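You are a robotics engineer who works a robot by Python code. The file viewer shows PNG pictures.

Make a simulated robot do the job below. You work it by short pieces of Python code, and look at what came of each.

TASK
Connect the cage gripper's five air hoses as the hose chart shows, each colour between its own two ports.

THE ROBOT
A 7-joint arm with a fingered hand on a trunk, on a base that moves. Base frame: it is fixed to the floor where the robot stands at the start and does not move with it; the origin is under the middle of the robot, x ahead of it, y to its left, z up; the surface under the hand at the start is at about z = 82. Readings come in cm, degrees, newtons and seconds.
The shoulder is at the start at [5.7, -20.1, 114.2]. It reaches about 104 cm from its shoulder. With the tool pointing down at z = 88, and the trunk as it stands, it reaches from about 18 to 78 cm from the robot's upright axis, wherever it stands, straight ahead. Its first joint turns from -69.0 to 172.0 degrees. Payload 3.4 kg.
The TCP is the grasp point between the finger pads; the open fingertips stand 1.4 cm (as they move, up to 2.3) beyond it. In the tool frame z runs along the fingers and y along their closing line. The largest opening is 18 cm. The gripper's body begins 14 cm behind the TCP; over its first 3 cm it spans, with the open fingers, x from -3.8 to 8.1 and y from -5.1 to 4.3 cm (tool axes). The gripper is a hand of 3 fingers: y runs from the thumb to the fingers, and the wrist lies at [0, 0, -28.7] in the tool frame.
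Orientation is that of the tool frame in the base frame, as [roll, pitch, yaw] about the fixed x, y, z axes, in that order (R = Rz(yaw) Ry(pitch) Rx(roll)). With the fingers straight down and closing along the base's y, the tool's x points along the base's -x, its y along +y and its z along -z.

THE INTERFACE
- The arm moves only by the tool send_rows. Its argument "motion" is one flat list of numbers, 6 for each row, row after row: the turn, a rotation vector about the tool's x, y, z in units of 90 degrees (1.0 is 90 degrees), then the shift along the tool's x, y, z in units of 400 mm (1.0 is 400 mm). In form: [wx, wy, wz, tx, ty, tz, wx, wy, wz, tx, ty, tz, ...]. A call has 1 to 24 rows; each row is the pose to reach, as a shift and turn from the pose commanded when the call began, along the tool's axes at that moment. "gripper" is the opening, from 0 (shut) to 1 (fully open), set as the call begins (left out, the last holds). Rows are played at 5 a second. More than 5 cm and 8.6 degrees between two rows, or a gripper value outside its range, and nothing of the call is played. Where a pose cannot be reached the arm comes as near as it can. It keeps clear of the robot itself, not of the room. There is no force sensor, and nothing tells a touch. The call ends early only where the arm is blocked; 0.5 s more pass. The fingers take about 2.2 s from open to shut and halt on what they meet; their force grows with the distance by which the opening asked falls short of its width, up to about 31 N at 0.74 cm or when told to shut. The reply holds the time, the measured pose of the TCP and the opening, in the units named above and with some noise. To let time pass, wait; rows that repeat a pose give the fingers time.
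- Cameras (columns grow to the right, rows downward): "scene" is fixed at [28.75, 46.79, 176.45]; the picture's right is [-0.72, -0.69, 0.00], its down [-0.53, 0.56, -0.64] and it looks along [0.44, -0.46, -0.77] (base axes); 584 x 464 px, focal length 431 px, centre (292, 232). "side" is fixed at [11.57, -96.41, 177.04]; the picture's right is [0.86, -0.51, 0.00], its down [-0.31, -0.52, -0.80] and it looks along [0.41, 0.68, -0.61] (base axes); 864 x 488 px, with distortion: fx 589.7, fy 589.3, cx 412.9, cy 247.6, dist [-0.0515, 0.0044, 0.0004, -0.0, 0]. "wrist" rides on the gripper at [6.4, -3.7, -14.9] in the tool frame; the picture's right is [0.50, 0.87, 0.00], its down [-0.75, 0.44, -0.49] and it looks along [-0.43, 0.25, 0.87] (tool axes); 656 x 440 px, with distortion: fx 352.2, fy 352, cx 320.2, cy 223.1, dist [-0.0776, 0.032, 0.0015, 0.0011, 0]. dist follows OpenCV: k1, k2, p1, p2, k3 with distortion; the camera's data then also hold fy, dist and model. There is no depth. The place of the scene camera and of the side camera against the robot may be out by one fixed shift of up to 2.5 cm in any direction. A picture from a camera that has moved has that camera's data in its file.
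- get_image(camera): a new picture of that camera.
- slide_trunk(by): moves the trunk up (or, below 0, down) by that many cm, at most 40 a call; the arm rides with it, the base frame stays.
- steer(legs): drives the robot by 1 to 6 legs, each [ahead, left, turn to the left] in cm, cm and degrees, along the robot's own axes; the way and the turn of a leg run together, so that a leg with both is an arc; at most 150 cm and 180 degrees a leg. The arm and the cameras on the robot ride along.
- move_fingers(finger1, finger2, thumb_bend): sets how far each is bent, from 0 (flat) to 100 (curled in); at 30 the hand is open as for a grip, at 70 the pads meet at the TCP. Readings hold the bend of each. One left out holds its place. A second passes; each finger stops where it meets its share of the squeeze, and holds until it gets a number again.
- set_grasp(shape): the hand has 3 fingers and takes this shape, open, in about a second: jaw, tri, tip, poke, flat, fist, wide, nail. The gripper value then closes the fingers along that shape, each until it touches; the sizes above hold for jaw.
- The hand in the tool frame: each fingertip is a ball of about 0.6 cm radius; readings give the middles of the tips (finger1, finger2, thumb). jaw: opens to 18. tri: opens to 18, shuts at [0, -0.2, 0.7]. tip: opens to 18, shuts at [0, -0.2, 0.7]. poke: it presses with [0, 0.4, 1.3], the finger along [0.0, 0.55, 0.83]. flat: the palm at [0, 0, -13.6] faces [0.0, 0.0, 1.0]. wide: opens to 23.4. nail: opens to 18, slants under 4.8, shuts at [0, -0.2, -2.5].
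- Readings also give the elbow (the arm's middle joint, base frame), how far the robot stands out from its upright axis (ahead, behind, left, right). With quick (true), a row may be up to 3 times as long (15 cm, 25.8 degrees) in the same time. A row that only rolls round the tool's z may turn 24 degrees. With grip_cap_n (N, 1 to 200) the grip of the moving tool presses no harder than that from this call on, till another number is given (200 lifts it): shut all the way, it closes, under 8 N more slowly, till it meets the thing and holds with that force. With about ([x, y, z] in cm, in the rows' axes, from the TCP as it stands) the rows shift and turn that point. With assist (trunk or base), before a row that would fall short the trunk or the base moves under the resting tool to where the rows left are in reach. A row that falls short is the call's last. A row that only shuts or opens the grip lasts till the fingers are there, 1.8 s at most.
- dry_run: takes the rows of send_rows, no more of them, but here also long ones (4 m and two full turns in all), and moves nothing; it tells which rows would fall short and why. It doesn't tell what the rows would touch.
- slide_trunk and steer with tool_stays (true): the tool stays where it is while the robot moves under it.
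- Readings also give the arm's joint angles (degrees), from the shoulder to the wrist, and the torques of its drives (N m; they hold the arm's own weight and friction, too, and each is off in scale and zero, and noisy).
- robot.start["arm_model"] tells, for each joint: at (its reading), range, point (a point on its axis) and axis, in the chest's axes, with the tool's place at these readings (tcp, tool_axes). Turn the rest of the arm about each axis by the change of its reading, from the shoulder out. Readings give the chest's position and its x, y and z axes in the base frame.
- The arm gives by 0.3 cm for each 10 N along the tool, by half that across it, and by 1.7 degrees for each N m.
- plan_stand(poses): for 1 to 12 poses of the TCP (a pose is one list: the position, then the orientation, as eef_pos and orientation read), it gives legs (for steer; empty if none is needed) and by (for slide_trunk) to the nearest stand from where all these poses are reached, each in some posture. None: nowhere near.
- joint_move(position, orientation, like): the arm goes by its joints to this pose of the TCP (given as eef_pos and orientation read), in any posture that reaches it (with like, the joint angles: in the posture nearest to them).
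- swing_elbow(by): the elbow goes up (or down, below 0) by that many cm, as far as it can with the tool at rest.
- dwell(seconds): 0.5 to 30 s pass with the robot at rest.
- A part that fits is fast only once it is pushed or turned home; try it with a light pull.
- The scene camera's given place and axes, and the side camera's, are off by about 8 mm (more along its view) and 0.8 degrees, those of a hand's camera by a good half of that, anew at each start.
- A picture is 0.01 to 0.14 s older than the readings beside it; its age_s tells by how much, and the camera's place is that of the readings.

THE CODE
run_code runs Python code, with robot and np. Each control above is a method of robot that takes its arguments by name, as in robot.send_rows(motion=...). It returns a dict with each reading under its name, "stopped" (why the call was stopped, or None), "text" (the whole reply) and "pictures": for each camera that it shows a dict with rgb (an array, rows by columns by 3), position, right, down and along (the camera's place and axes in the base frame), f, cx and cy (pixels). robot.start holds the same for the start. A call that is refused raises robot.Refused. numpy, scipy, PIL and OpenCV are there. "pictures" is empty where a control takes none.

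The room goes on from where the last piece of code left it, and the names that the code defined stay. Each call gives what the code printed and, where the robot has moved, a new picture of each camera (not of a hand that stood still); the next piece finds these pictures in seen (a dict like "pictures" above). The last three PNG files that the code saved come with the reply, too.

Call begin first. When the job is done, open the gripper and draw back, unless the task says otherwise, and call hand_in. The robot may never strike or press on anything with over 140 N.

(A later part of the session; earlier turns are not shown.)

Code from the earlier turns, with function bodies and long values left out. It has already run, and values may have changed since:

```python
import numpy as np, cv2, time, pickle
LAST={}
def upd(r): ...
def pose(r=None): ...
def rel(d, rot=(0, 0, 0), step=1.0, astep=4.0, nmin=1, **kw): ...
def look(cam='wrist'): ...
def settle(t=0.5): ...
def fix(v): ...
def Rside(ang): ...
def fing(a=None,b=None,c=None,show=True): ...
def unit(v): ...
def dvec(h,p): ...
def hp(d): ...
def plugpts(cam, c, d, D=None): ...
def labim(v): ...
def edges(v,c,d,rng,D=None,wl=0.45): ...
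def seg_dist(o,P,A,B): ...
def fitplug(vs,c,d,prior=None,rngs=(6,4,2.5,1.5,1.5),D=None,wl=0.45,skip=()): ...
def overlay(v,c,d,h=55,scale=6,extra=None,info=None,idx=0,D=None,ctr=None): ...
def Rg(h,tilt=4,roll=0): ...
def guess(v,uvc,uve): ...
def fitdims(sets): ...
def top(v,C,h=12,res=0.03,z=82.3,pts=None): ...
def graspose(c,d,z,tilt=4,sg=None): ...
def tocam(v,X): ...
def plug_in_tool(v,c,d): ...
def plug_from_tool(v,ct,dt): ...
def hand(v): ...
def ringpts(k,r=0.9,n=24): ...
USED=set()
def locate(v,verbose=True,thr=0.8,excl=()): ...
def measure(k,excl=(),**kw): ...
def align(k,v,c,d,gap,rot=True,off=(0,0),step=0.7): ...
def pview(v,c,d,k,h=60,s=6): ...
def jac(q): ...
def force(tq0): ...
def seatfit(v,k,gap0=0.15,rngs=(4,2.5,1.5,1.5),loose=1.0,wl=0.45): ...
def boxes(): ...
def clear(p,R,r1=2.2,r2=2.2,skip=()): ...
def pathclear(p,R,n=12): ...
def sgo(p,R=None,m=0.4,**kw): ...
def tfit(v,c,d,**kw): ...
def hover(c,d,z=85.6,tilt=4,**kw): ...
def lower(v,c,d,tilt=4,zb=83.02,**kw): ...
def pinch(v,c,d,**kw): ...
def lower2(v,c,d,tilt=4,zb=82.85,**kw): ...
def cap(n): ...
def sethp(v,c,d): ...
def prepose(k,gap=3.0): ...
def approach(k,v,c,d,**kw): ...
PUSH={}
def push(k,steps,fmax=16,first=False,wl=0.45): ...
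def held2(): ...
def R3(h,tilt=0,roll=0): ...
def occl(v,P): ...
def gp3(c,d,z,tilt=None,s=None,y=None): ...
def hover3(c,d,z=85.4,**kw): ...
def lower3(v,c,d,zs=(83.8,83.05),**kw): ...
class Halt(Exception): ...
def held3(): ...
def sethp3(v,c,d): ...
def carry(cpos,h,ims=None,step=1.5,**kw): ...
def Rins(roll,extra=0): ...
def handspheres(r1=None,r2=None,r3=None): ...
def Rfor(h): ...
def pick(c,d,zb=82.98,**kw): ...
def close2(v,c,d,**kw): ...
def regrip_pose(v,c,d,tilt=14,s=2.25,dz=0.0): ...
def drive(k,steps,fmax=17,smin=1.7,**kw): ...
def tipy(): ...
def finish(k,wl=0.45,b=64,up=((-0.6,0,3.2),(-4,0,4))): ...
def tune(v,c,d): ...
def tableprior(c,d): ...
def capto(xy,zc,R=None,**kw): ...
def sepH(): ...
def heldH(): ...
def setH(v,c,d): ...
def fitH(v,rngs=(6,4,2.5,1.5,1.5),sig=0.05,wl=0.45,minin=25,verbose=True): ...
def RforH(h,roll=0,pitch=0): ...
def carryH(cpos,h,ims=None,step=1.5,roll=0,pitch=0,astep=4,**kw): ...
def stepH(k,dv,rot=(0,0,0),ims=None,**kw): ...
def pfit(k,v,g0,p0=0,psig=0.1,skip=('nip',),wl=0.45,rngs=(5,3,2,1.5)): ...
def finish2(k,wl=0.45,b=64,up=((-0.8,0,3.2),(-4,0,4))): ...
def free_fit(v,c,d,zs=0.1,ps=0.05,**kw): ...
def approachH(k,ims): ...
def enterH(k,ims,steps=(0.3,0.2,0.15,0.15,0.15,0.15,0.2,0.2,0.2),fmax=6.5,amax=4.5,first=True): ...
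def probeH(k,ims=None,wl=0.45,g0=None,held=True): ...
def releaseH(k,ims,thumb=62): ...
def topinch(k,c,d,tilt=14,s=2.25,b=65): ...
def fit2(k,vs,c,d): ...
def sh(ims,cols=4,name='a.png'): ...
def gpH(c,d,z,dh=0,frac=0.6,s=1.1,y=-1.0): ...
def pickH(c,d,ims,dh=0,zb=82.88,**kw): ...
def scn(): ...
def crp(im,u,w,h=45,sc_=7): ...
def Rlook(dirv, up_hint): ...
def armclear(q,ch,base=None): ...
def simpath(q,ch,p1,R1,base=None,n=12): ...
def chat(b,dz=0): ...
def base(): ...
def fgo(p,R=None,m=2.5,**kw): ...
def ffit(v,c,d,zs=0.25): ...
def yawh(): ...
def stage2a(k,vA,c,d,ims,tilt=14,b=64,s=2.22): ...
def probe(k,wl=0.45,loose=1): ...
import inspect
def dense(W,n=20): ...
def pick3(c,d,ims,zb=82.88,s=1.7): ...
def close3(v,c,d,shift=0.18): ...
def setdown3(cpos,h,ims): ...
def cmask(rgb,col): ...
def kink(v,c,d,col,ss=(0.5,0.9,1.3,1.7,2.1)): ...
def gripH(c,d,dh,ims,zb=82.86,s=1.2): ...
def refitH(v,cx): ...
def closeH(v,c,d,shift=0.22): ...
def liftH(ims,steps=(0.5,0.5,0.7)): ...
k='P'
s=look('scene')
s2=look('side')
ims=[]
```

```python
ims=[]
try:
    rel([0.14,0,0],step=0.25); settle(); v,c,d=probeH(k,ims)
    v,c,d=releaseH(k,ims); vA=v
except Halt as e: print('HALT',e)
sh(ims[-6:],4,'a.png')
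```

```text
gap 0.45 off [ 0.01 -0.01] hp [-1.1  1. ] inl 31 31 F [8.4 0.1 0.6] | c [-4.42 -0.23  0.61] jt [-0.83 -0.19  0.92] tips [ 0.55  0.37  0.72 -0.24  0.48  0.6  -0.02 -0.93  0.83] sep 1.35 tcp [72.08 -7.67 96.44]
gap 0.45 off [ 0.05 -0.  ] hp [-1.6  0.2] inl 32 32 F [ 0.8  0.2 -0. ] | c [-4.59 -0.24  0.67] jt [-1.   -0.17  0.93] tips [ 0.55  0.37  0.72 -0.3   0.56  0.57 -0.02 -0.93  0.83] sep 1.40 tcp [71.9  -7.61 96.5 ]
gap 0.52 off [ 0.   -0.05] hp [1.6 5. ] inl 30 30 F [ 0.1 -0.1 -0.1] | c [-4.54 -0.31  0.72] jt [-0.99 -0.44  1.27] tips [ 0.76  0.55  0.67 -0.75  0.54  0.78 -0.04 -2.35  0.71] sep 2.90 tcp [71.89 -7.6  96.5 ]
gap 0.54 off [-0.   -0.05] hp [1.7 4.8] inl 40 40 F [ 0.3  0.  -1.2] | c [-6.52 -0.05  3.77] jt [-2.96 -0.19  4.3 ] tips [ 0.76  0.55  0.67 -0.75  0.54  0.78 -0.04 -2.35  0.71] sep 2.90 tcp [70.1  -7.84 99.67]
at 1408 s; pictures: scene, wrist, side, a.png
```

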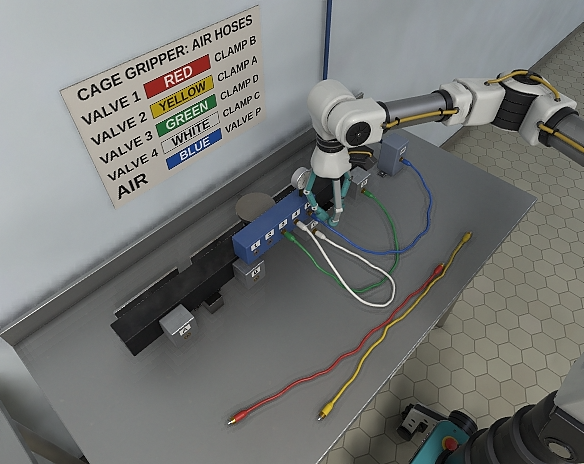

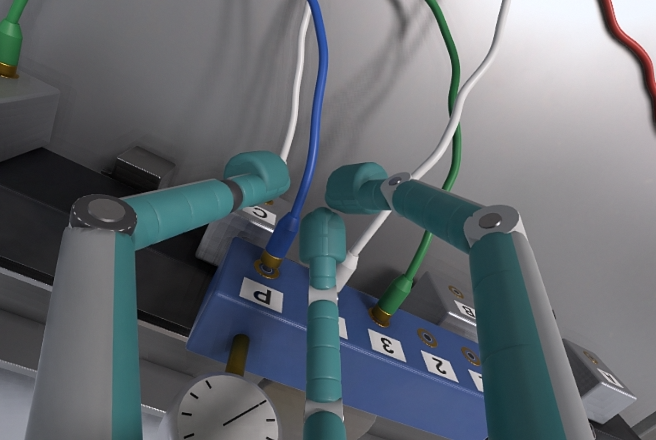

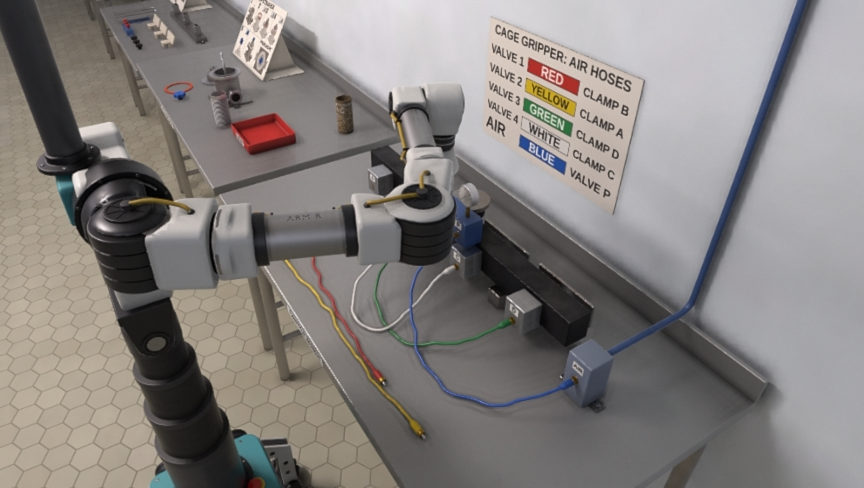

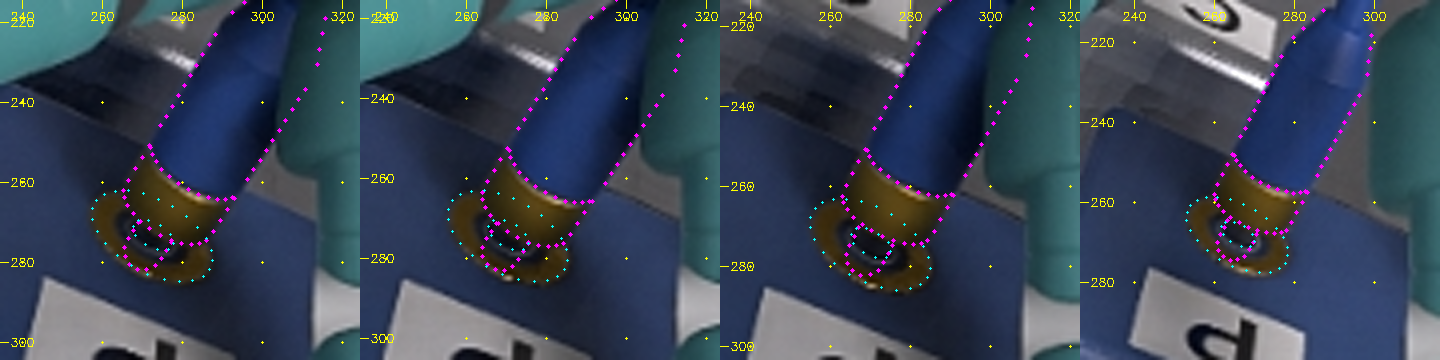

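```python
ims=[]
try:
    v,c,d=stage2a(k,vA,c,d,ims,tilt=14,b=65)
    c2,d2=pfit(k,v,0.5,5.5); ims.append(pview(v,c2,d2,k,45,4))
except Halt as e: print('HALT',e)
sh(ims[-6:],3,'a.png'); print(hand(v)[0],clear(pose()[0],pose()[1]))
```

```text
(65, 65, 0) [[1.65, 0.95, 0.78], [-1.5, 0.9, 0.75], [0.04, -11.92, -0.46]] [65.0, 65.0, 31.0] None
gap 0.59 off [-0.03  0.03] hp [1.5 3.3] inl 88 99 c [0.2  2.62 3.18] at y=.62 [0.14 0.62 2.8 ]
clear [(0.23, 'plug4', 3), (0.88, 'valve', 3), (2.61, 'gauge', 4)]
gap 0.53 off [-0.01 -0.03] hp [1.5 4.7] inl 106 116 c [-0.04  2.78  1.86] at y=.62 [-0.09  0.62  1.5 ]
clear [(-0.19, 'plug4', 3), (0.82, 'valve', 3), (2.67, 'clampC', 17)]
gap 0.50 off [ 0.   -0.05] hp [1.5 5.1] inl 111 120 c [0.08 2.85 1.23] at y=.62 [0.01 0.62 0.87]
[-0.149 -0.34   0.491] [[1.65, 0.95, 0.78], [-1.5, 0.9, 0.75], [0.02, -13.82, -1.5]]
gap 0.54 off [0.04 0.  ] hp [1.3 4.2] inl 55 60 c [0.12 2.83 1.16] at y=.62 [0.05 0.62 0.78]
[73.322 -8.007 95.97 ] [(-0.29, 'plug4', 3), (0.89, 'valve', 3), (2.77, 'clampC', 17)]
at 1420 s; pictures: scene, wrist, side, a.png
```

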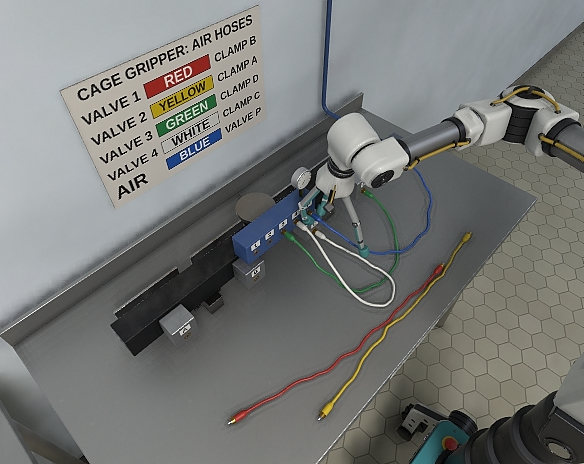

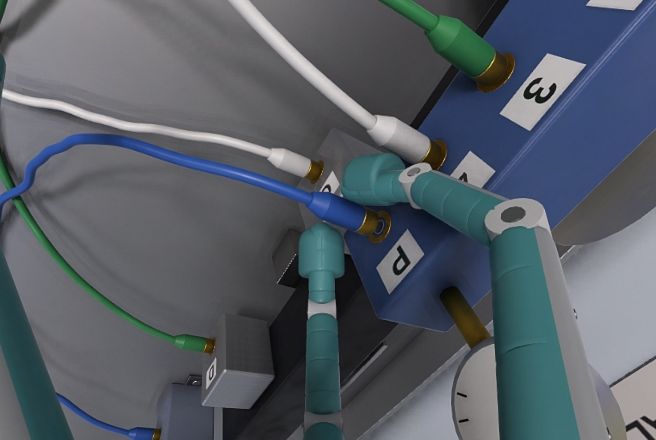

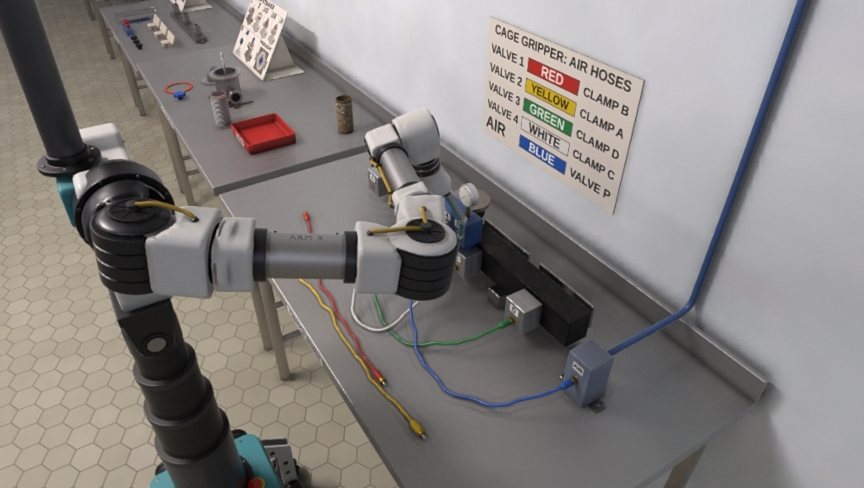

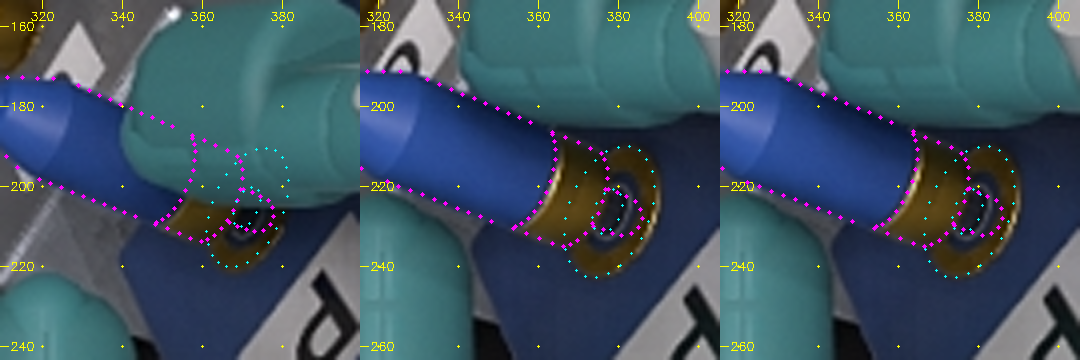

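```python
def pushseq(k,dvs,ims,stop=0.12,fmax=14,**kw):
    for dv in dvs:
        rel(dv,step=0.25); settle(); v,c,d=probe(k,**kw); ims.append(pview(v,c,d,k,45,4))
        ct,dt=plug_in_tool(v,c,d); s_=ct[1]-v['tips'][:2,1].mean()
        if not held2(): print('grip changed'); break
        if PUSH['gap']<stop or PUSH['F']>fmax or s_<1.7: break
    return v,c,d
ims=[]
rel([0,0.03,-0.04],step=0.3); settle()
PUSH['tq0']=np.array(LAST['joint torques']); fing(70,70); settle(); v,c,d=probe(k); ims.append(pview(v,c,d,k,45,4))
v,c,d=pushseq(k,[[0.35,0.03,0.18],[0.35,0,0.12],[0.35,0,0.05]],ims)
sh(ims,4,'a.png')
```

```text
(70, 70, None) [[1.12, 0.44, 1.04], [-1.03, 0.41, 1.03], [0.02, -13.82, -1.5]] [67.0, 67.0, 2.0] None
gap 0.63 inl 24 off [ 0.01 -0.13] hp [0.4 9.4] F [-2.7 -0.3 -2.4] tips [ 0.97  0.4   1.06 -0.99  0.53  1.  ] s 2.18 piv [0.05 1.06] tcp [73.39 -7.99 95.96]
gap 0.50 inl 27 off [ 0.03 -0.09] hp [0.2 7.7] F [ 1.9 -0.3 -0.3] tips [ 1.    0.32  1.02 -1.09  0.3   1.06] s 2.11 piv [0.01 1.06] tcp [73.72 -7.92 96.1 ]
gap 0.47 inl 21 off [-0.05 -0.07] hp [0.4 6.9] F [ 4.4 -0.2  0.9] tips [ 0.9   0.14  0.98 -1.04  0.03  0.95] s 2.12 piv [-0.02  1.06] tcp [73.97 -7.98 96.2 ]
gap 0.59 inl 23 off [-0.01 -0.12] hp [1.2 8.3] F [ 7.  -0.   0.7] tips [ 1.04 -0.11  0.97 -1.08 -0.06  0.86] s 2.06 piv [-0.02  1.  ] tcp [74.09 -7.98 96.1 ]
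at 1426 s; pictures: scene, wrist, side, a.png
```

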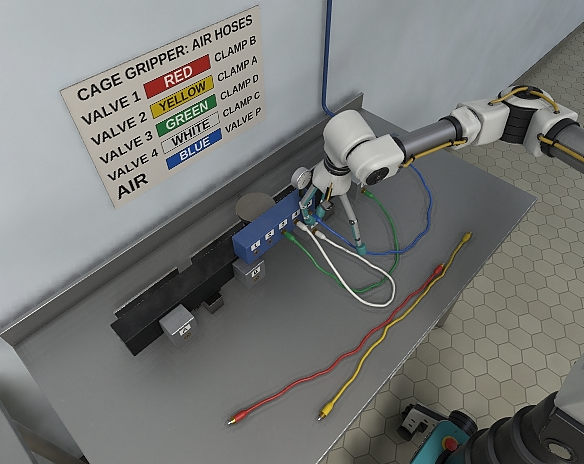

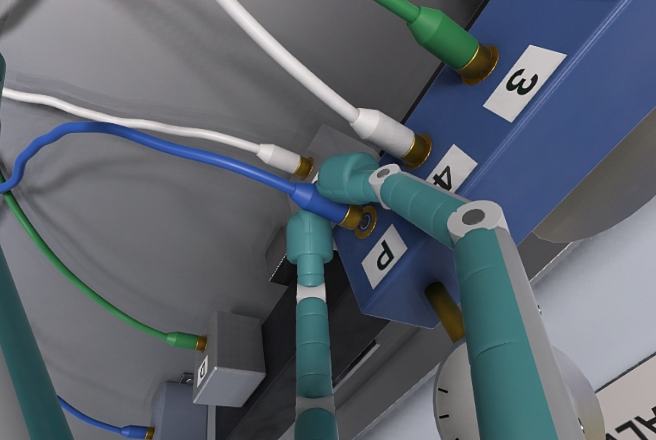

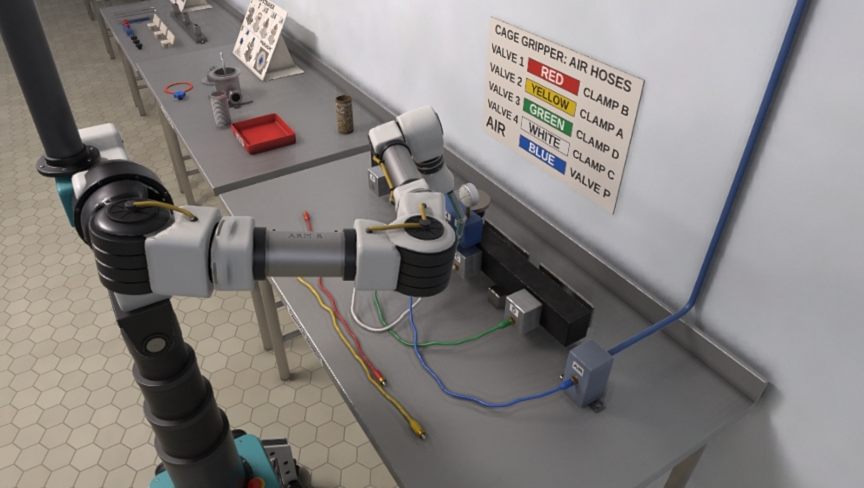

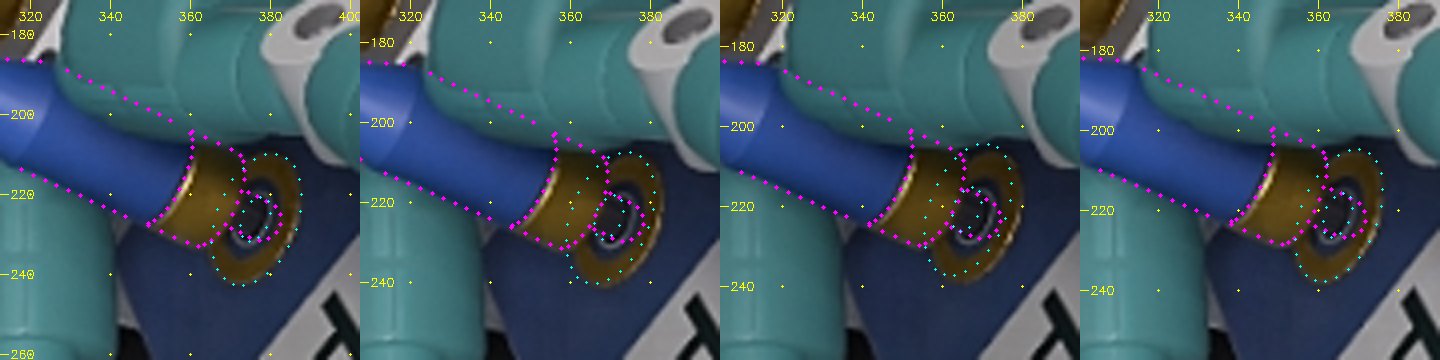

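```python
ims=[]
v,c,d=pushseq(k,[[0.03,0,0.15],[0.08,0,0.12]],ims)
sh(ims,4,'a.png')
```

```text
gap 0.56 inl 22 off [-0.06 -0.09] hp [1.9 6.8] F [7.2 0.  1.5] tips [ 1.04 -0.11  0.97 -1.08 -0.06  0.86] s 2.03 piv [-0.04  1.04] tcp [74.13 -8.03 96.23]
gap 0.54 inl 21 off [ 0.01 -0.06] hp [2.2 3.9] F [7.  0.1 1.9] tips [ 1.04 -0.2   0.9  -1.08 -0.06  0.86] s 2.03 piv [-0.05  1.03] tcp [74.18 -7.97 96.36]
at 1428 s; pictures: scene, wrist, side, a.png
```

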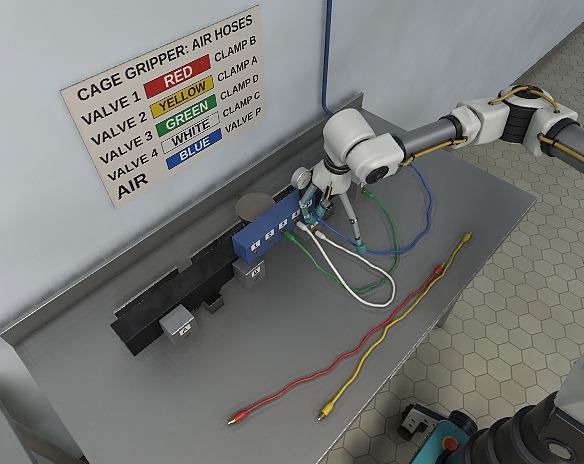

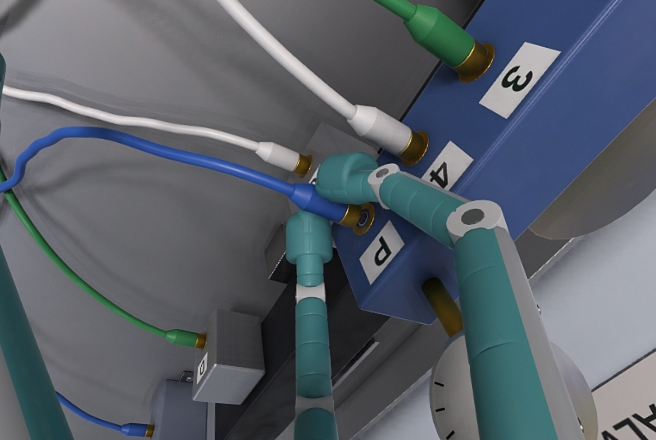

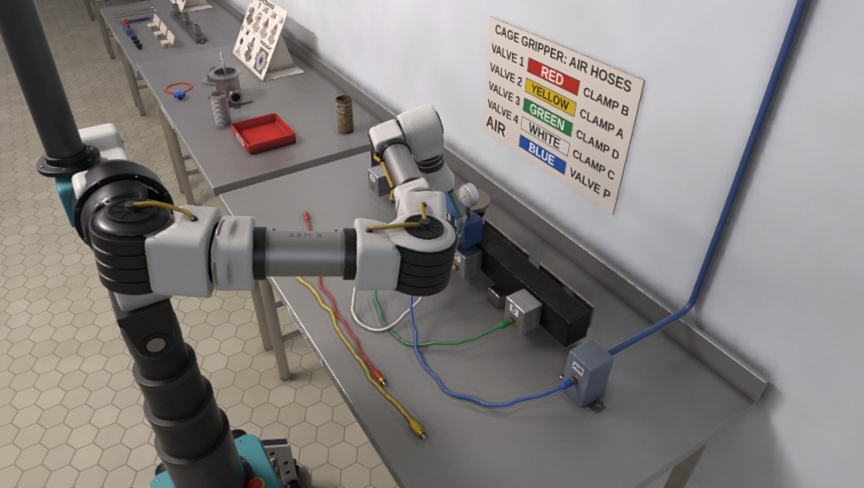

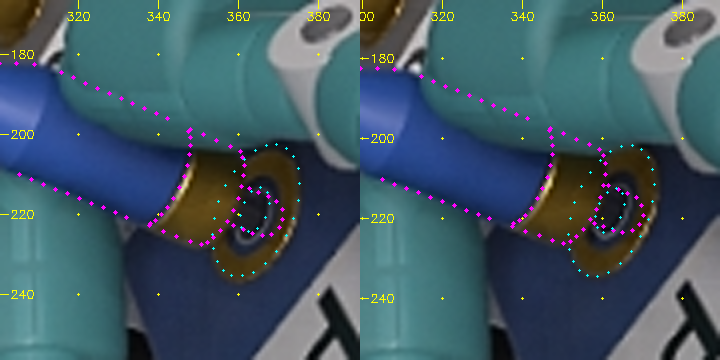

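```python
ims=[]
v,c,d=pushseq(k,[[0.25,0.04,0.06],[0.25,0.02,0.02],[0.2,0,0]],ims)
sh(ims,4,'a.png')
```

```text
gap 0.45 inl 23 off [-0.08 -0.04] hp [2.5 3.4] F [8.9 0.5 1.5] tips [ 0.79 -0.32  0.91 -1.14 -0.17  0.93] s 2.01 piv [-0.1   1.05] tcp [74.39 -8.   96.44]
gap 0.40 inl 19 off [-0.07 -0.03] hp [2.6 2.4] F [10.2  0.5  1.8] tips [ 0.88 -0.42  0.76 -1.18 -0.24  0.86] s 1.92 piv [-0.1   1.02] tcp [74.62 -7.99 96.48]
gap 0.42 inl 21 off [-0.09 -0.01] hp [2.4 2.7] F [10.9  0.9  1.2] tips [ 0.89 -0.46  0.75 -1.   -0.41  0.92] s 1.86 piv [-0.09  0.99] tcp [74.77 -8.02 96.49]
at 1432 s; pictures: scene, wrist, side, a.png
```

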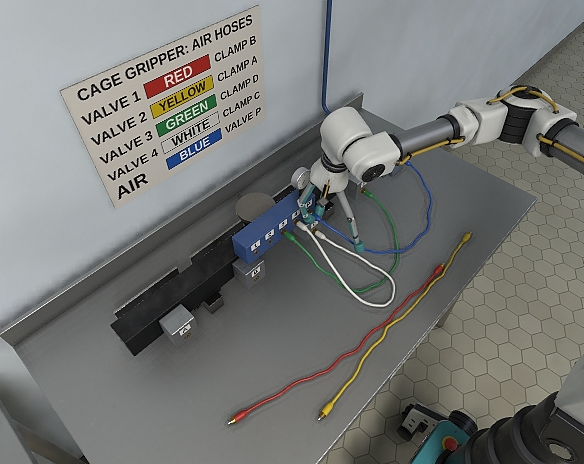

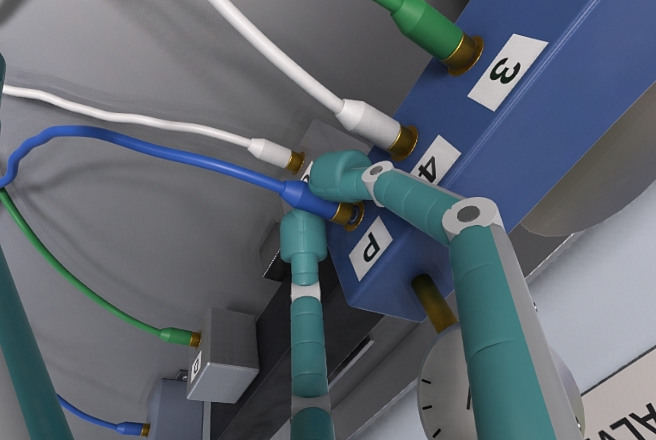

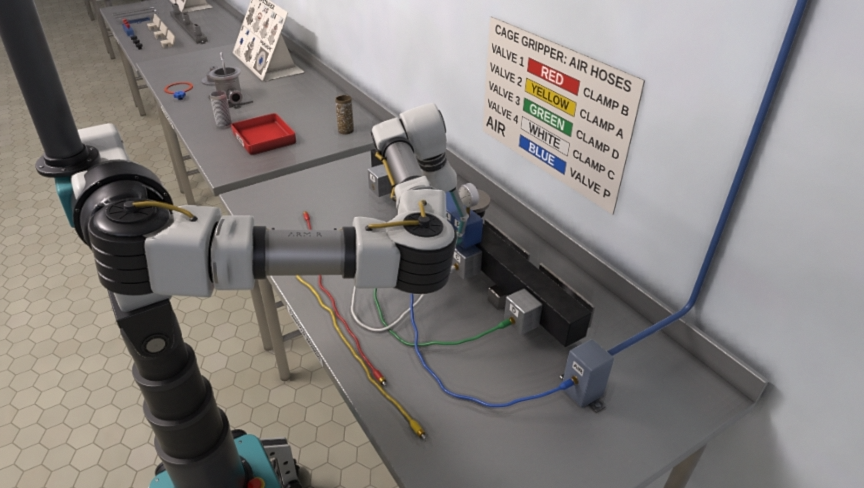

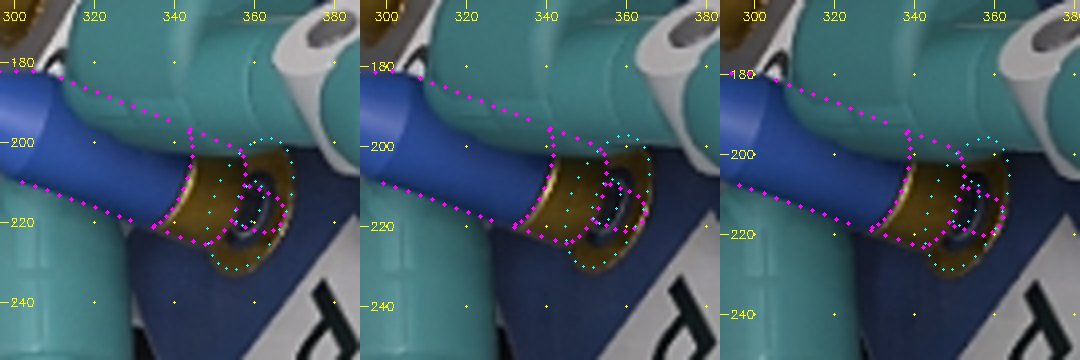

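```python
ims=[]
v,c,d=pushseq(k,[[0.2,0.03,0.0],[0.2,0.0,0.0],[0.15,0,0]],ims)
sh(ims,4,'a.png')
```

```text
gap 0.39 inl 22 off [-0.05 -0.02] hp [1.4 3. ] F [9.9 0.7 0.1] tips [ 0.89 -0.46  0.75 -1.12 -0.44  0.89] s 1.65 piv [-0.1   1.11] tcp [75.   -7.93 96.6 ]
at 1433 s; pictures: scene, wrist, side, a.png
```

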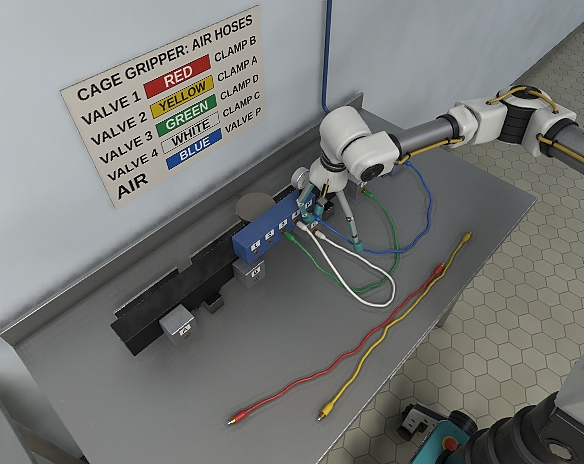

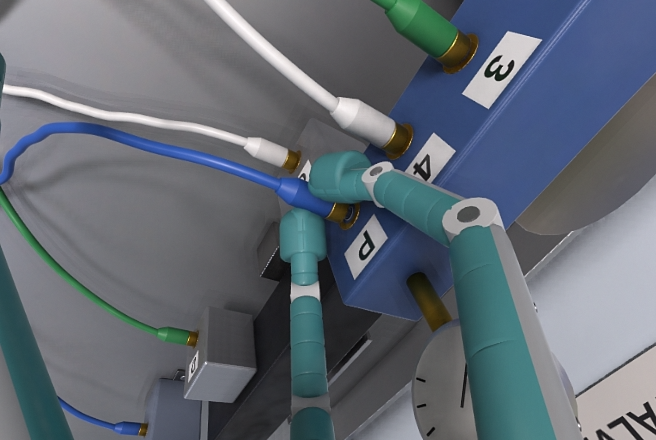

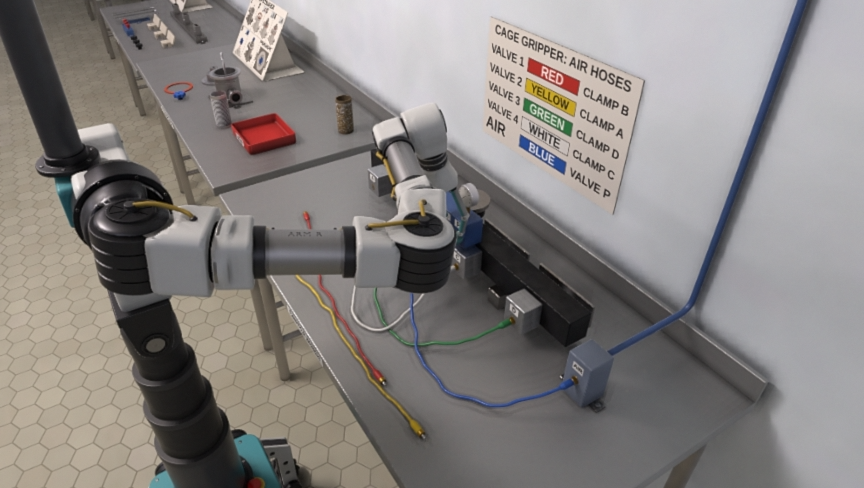

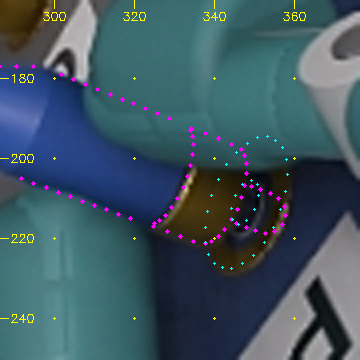

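```python
def repinch(k,ims,g0=0.4,p0=3,b=65,zt=0.75,s=2.22):
    dx=max(0,(0.3-tipy())*1.45)
    if held2(): rel([-dx,0,0],step=0.35); settle()
    fing(67.5,67.5,show=False)
    if not held2(): rel([-0.3,0,0],step=0.3)
    fing(b,b,show=False); settle()
    v=locate(fix(look()),verbose=False,excl=(k,)); c,d=pfit(k,v,g0,p0); ims.append(pview(v,c,d,k,45,4))
    for i in range(2):
        t,Rh=hand(v); g=c-d*s; p=g-Rh@np.array([0,0.62,zt]); print('move',p-t)
        if np.abs(p-t).max()<0.06: break
        rel((p-t)*(1 if i==0 else 0.6),step=0.4); settle(); v=locate(fix(look()),verbose=False,excl=(k,)); c,d=pfit(k,v,g0,p0); ims.append(pview(v,c,d,k,45,4))
    print(hand(v)[0]); return v,c,d
ims=[]
v,c,d=repinch(k,ims,zt=0.72)
sh(ims,4,'a.png')
```

```text
gap 0.46 off [-0.03 -0.04] hp [1.5 4.9] inl 51 52 c [0.01 1.88 1.48] at y=.62 [-0.03  0.62  1.28]
move [-0.806 -0.062 -0.62 ]
gap 0.38 off [-0.04 -0.02] hp [1.5 4.8] inl 56 60 c [-0.01  2.76  1.12] at y=.62 [-0.08  0.62  0.77]
move [-0.039 -0.077 -0.057]
gap 0.39 off [ 0.02 -0.04] hp [1.7 5.2] inl 56 60 c [0.03 2.87 1.11] at y=.62 [-0.05  0.62  0.76]
[73.448 -7.942 95.867]
at 1439 s; pictures: scene, wrist, side, a.png
```

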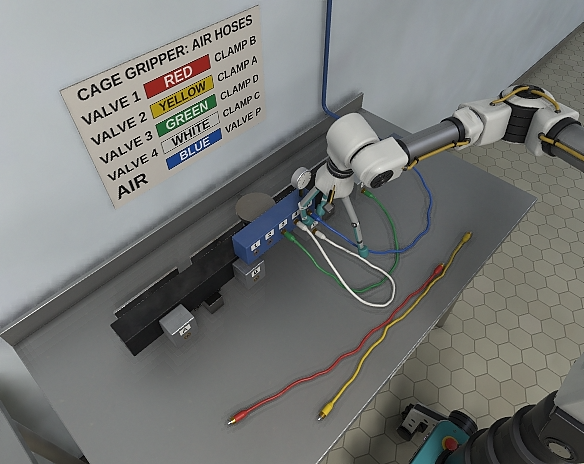

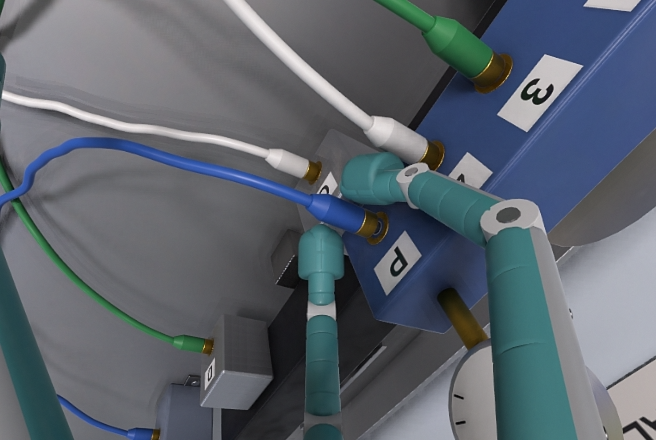

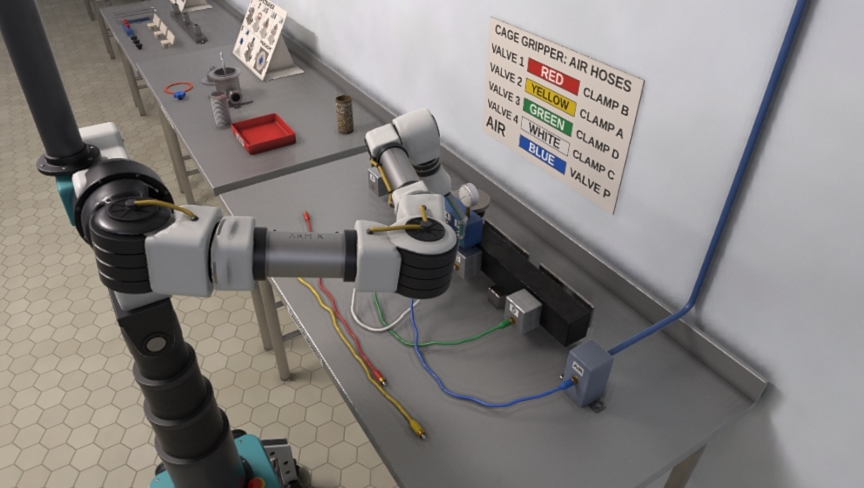

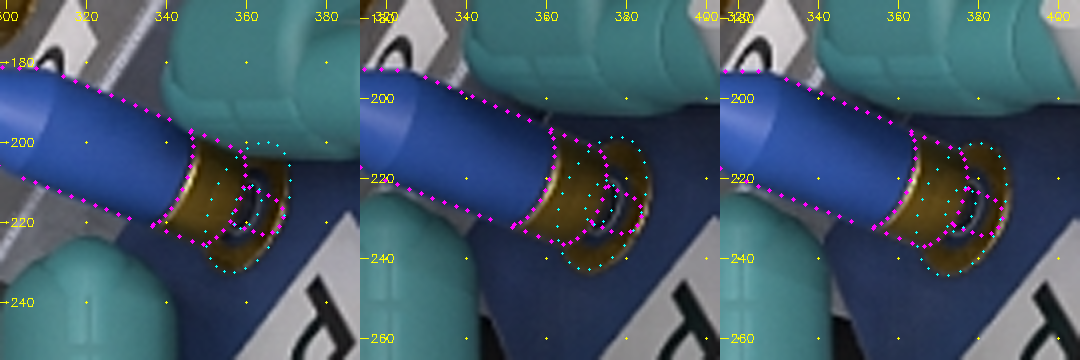

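```python
ims=[]
rel([0.03,-0.02,-0.07],step=0.3); settle()
PUSH['tq0']=np.array(LAST['joint torques']); fing(70,70); settle(); v,c,d=probe(k); ims.append(pview(v,c,d,k,45,4))
v,c,d=pushseq(k,[[0.35,0.03,0.18],[0.4,0,0.12],[0.35,0,0.05]],ims)
sh(ims,4,'a.png')
```

```text
(70, 70, None) [[0.97, 0.4, 1.1], [-1.02, 0.38, 0.96], [0.02, -13.82, -1.5]] [68.0, 67.0, 2.0] None
gap 0.48 inl 29 off [-0.02 -0.05] hp [0.6 3.6] F [-4.  -0.6 -0.6] tips [ 0.97  0.4   1.1  -1.02  0.38  0.96] s 2.19 piv [0.05 0.72] tcp [73.63 -8.04 95.94]
gap 0.52 inl 29 off [-0.04 -0.06] hp [0.3 3.5] F [0.6 0.1 1.2] tips [ 0.98  0.18  0.88 -1.07  0.14  0.95] s 2.21 piv [0.01 0.76] tcp [73.79 -8.01 96.03]
gap 0.39 inl 27 off [ 0.   -0.06] hp [0.8 3.8] F [ 3.2 -0.3  1.9] tips [ 1.01  0.01  0.86 -1.12 -0.01  0.87] s 2.14 piv [-0.01  0.73] tcp [74.15 -7.96 96.04]
gap 0.42 inl 27 off [-0.03 -0.04] hp [0.7 3.4] F [5.7 0.2 2.2] tips [ 0.92 -0.26  0.85 -1.12 -0.23  0.82] s 2.13 piv [-0.01  0.64] tcp [74.4  -7.99 96.04]
at 1446 s; pictures: scene, wrist, side, a.png
```

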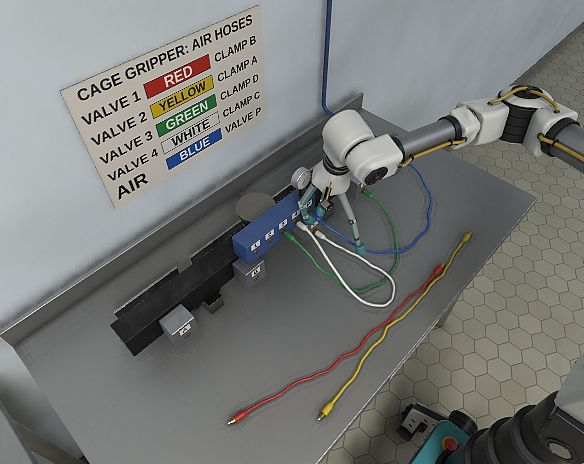

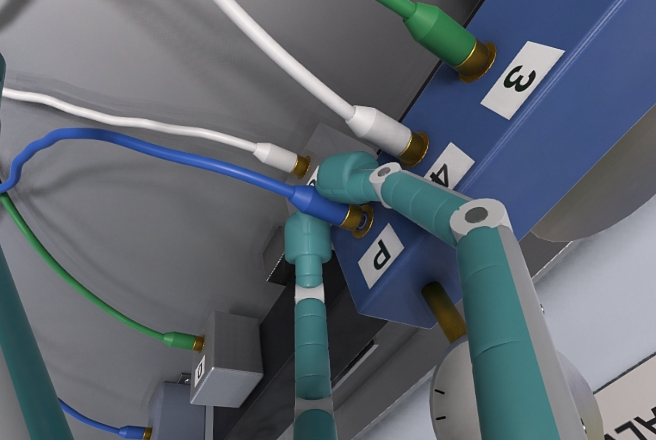

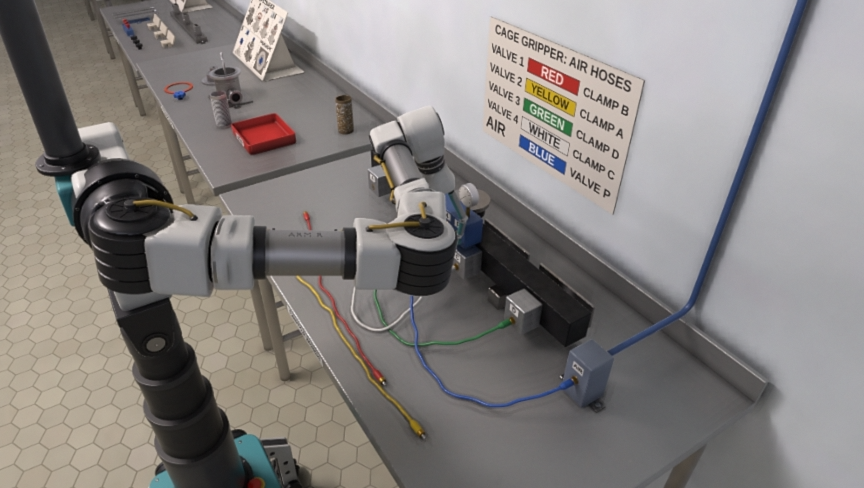

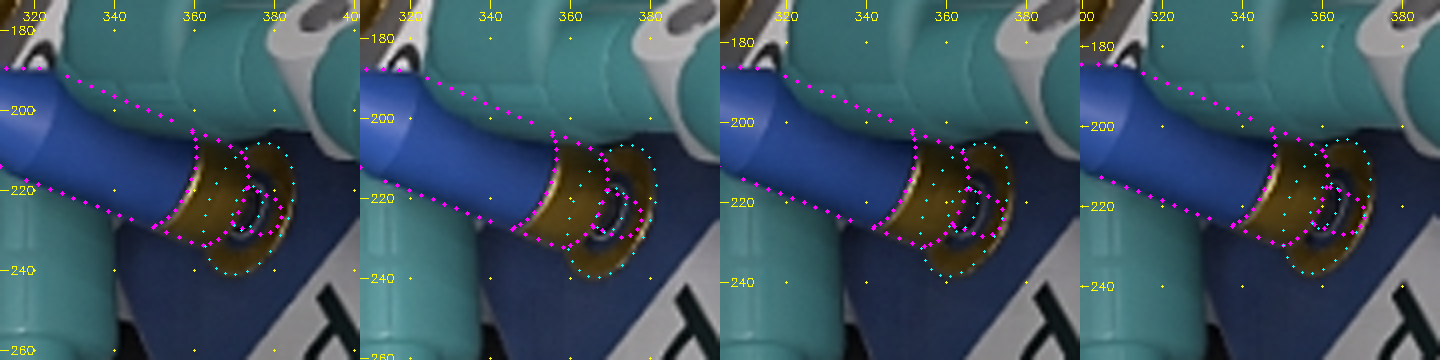

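```python
ims=[]
v,c,d=pushseq(k,[[0.4,0.02,0.07],[0.35,0,0.04],[0.25,0,0.02],[0.2,0,0]],ims)
sh(ims,4,'a.png')
```

```text
gap 0.37 inl 30 off [-0.05 -0.05] hp [1.6 3.4] F [8.5 0.  2.8] tips [ 1.05 -0.35  0.8  -1.08 -0.32  0.82] s 1.98 piv [-0.03  0.69] tcp [74.68 -8.02 96.11]
gap 0.36 inl 29 off [-0.02 -0.02] hp [1.1 2. ] F [11.   0.4  2.6] tips [ 0.94 -0.6   0.69 -1.14 -0.63  0.76] s 2.01 piv [-0.06  0.61] tcp [74.92 -7.95 96.17]
gap 0.12 inl 27 off [-0.08  0.02] hp [ 0.7 -0.9] F [8.6 0.  2.9] tips [ 0.96 -0.69  0.7  -1.14 -0.63  0.76] s 1.94 piv [-0.07  0.6 ] tcp [75.26 -7.98 96.31]
gap 0.06 inl 28 off [-0.15 -0.01] hp [1.3 0.6] F [ 9.2 -0.5  2.4] tips [ 0.96 -0.69  0.7  -1.14 -0.63  0.76] s 1.94 piv [-0.07  0.61] tcp [75.34 -8.07 96.25]
at 1450 s; pictures: scene, wrist, side, a.png
```

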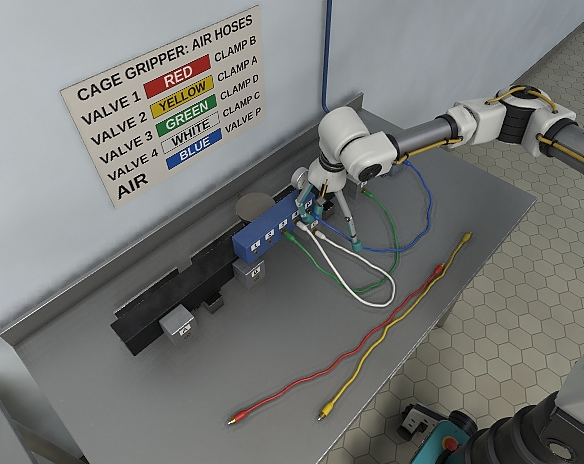

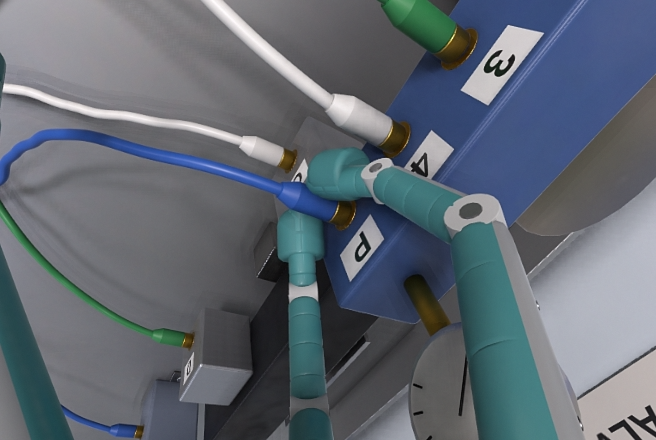

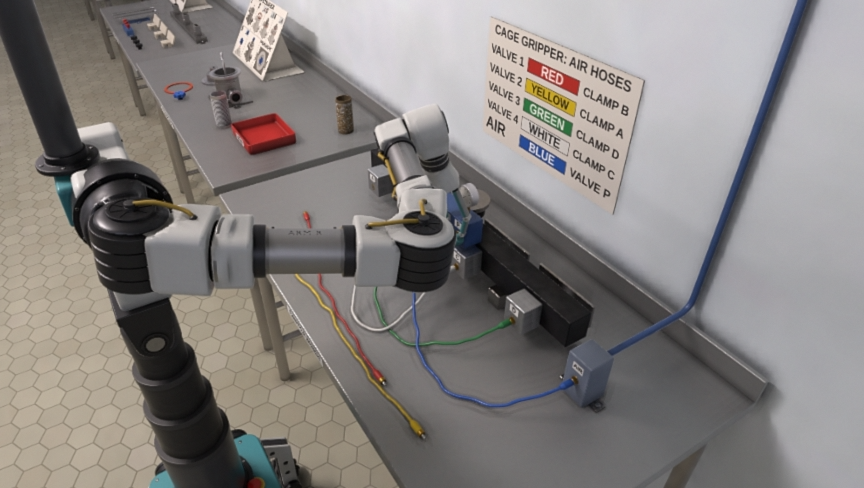

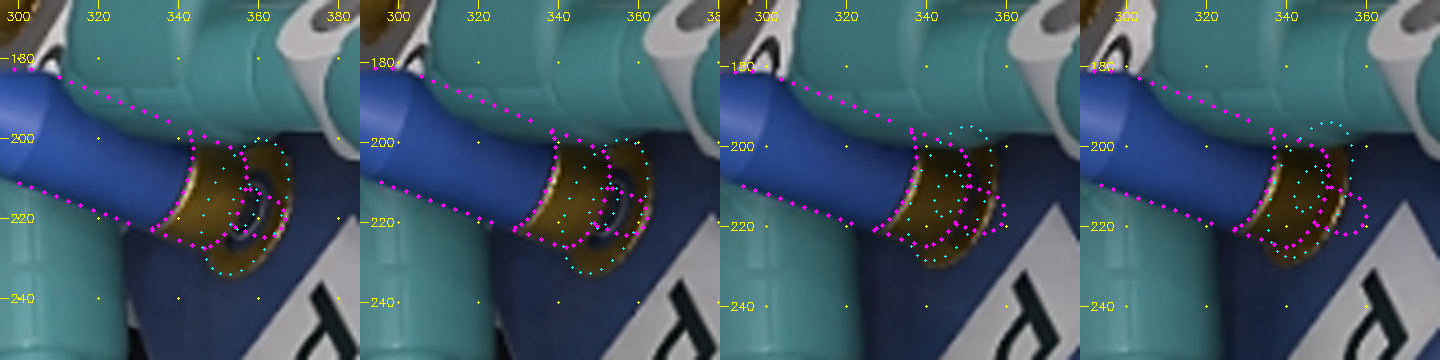

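```python
ims=[]
rel([0.15,0,0],step=0.25); settle(); v,c,d=probe(k); ims.append(pview(v,c,d,k,45,5))
try:
    if held2(): ims+=finish2(k,b=65)
except Halt as e: print('HALT',e)
sh(ims,3,'a.png'); print(USED)
```

```text
gap 0.02 inl 29 off [-0.06 -0.  ] hp [ 0.3 -0.5] F [11.6  0.2  2.3] tips [ 0.96 -0.69  0.7  -1.1  -0.59  0.69] s 1.81 piv [-0.06  0.58] tcp [75.49 -7.96 96.25]
gap -0.02 inl 28 off [ 0.01 -0.03] hp [1.6 0.2] F [-2.5 -1.   3.1] tips [ 0.98  0.09  0.91 -1.11  0.23  0.9 ] s 1.93 piv [-0.03  0.81] tcp [74.56 -7.96 96.25]
gap 0.12 inl 27 off [-0.01  0.01] hp [ 1.4 -2. ] F [-8.3 -1.   2.9] tips [ 0.96  0.6   0.94 -1.07  0.72  1.03] s 2.00 piv [-0.01  0.89] tcp [73.83 -8.   96.31]
gap -0.00 inl 40 off [0.01 0.04] hp [ 1.9 -2.4] F [-0.9 -0.1  1.1] tips [ 1.49  0.88  0.68 -1.51  0.89  0.73] s 2.34 piv [-0.06  0.93] tcp [73.37 -7.95 96.36]
DONE P gaps -0.01594968692312193 0.11529447737206056 -0.0035171949165828664
{'4', 'D', 'C', '3', 'AIR', 'P'}
at 1460 s; pictures: scene, wrist, side, a.png
```

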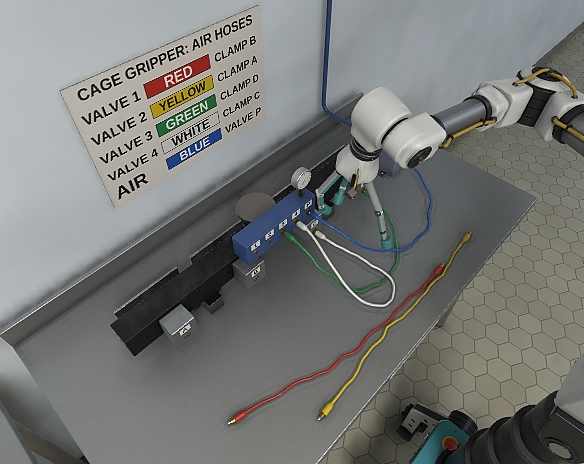

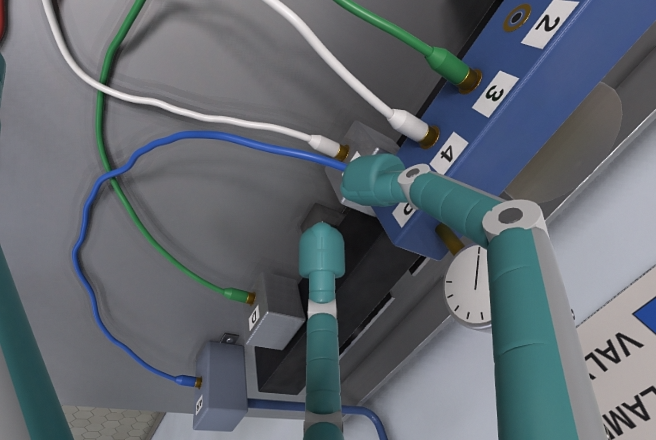

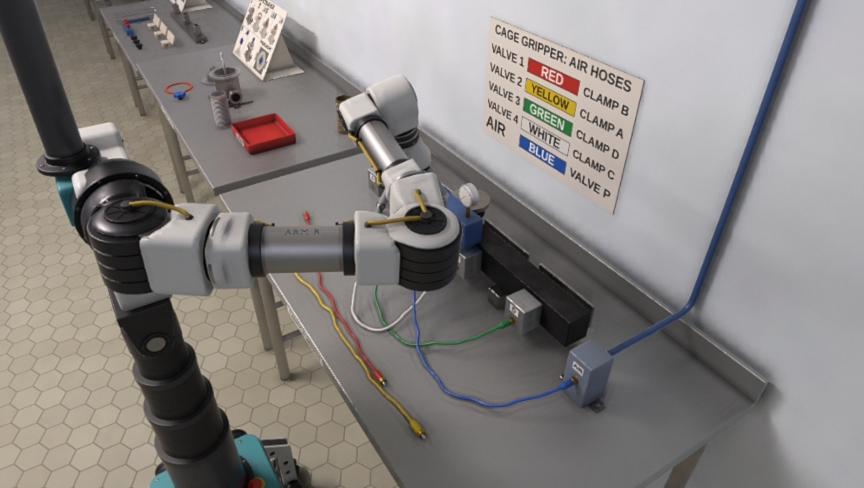

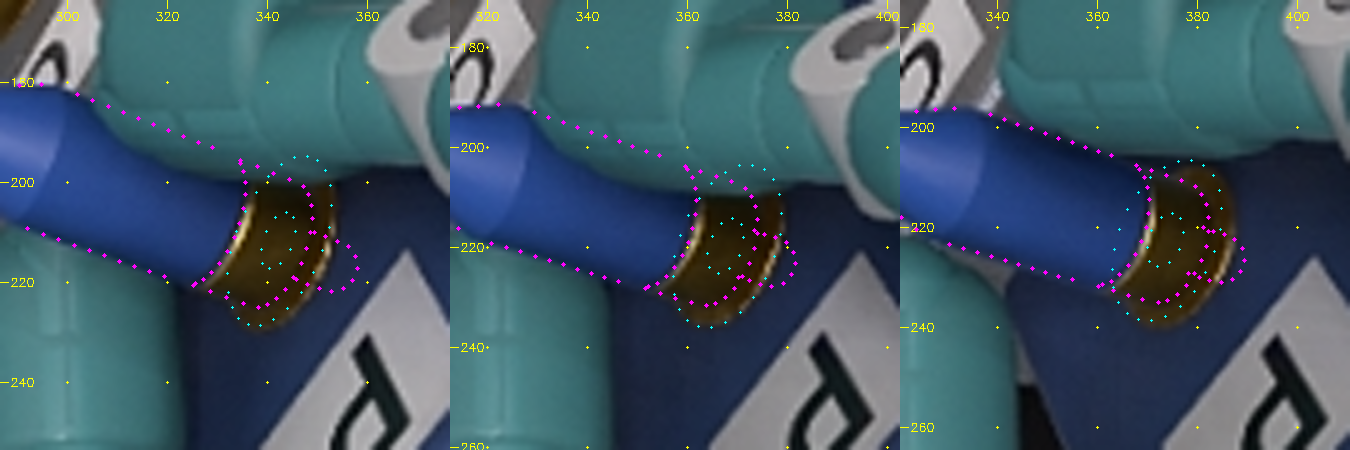

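```python
ok=sgo([64,-8,107],Rg(0,0),step=2.5,astep=6)
fing(69,69,62)
ok=fgo([58,0,107],R3(0,0),step=3,astep=8)
upd(robot.steer(legs=[[0,16,0]])); print(base(),pose()[0],LAST['stopped'])
ok=fgo([57,33,98],R3(85,0),step=3,astep=8); settle()
v=fix(look()); print(pose()[0],LAST['joint angles'])
```

```text
(69, 69, 62) [[0.7, 0.43, 0.75], [-0.77, 0.47, 0.71], [0.01, -3.9, 1.29]] [69.0, 69.0, 62.0] None
sim [  89.   24.  -75.  115.   94. -103.    2.] (24.0, 'top') 0.000
   at [ 58.   -0.2 106.9] [92.7, 23.6, -78.0, 114.6, 96.7, -101.1, 2.2] [49.03, -34.58, 128.93] [(24.1, 'top'), (40.2, 'wall')]
[ 9.62 12.73  0.  ] [ 58.02  13.54 106.96] None
sim [ 87.  -3. -87.  93.  86. -94. -79.] (15.0, 'top') 0.000
   at [56.9 35.5 97.6] [86.8, -4.0, -86.8, 92.3, 85.7, -94.6, -78.9] [50.24, -0.68, 124.34] [(14.5, 'top'), (41.3, 'wall')]
[56.98 33.77 97.83] [86.7, -3.6, -86.8, 92.6, 85.7, -94.6, -78.8]
at 1471 s; pictures: scene, wrist, side
```

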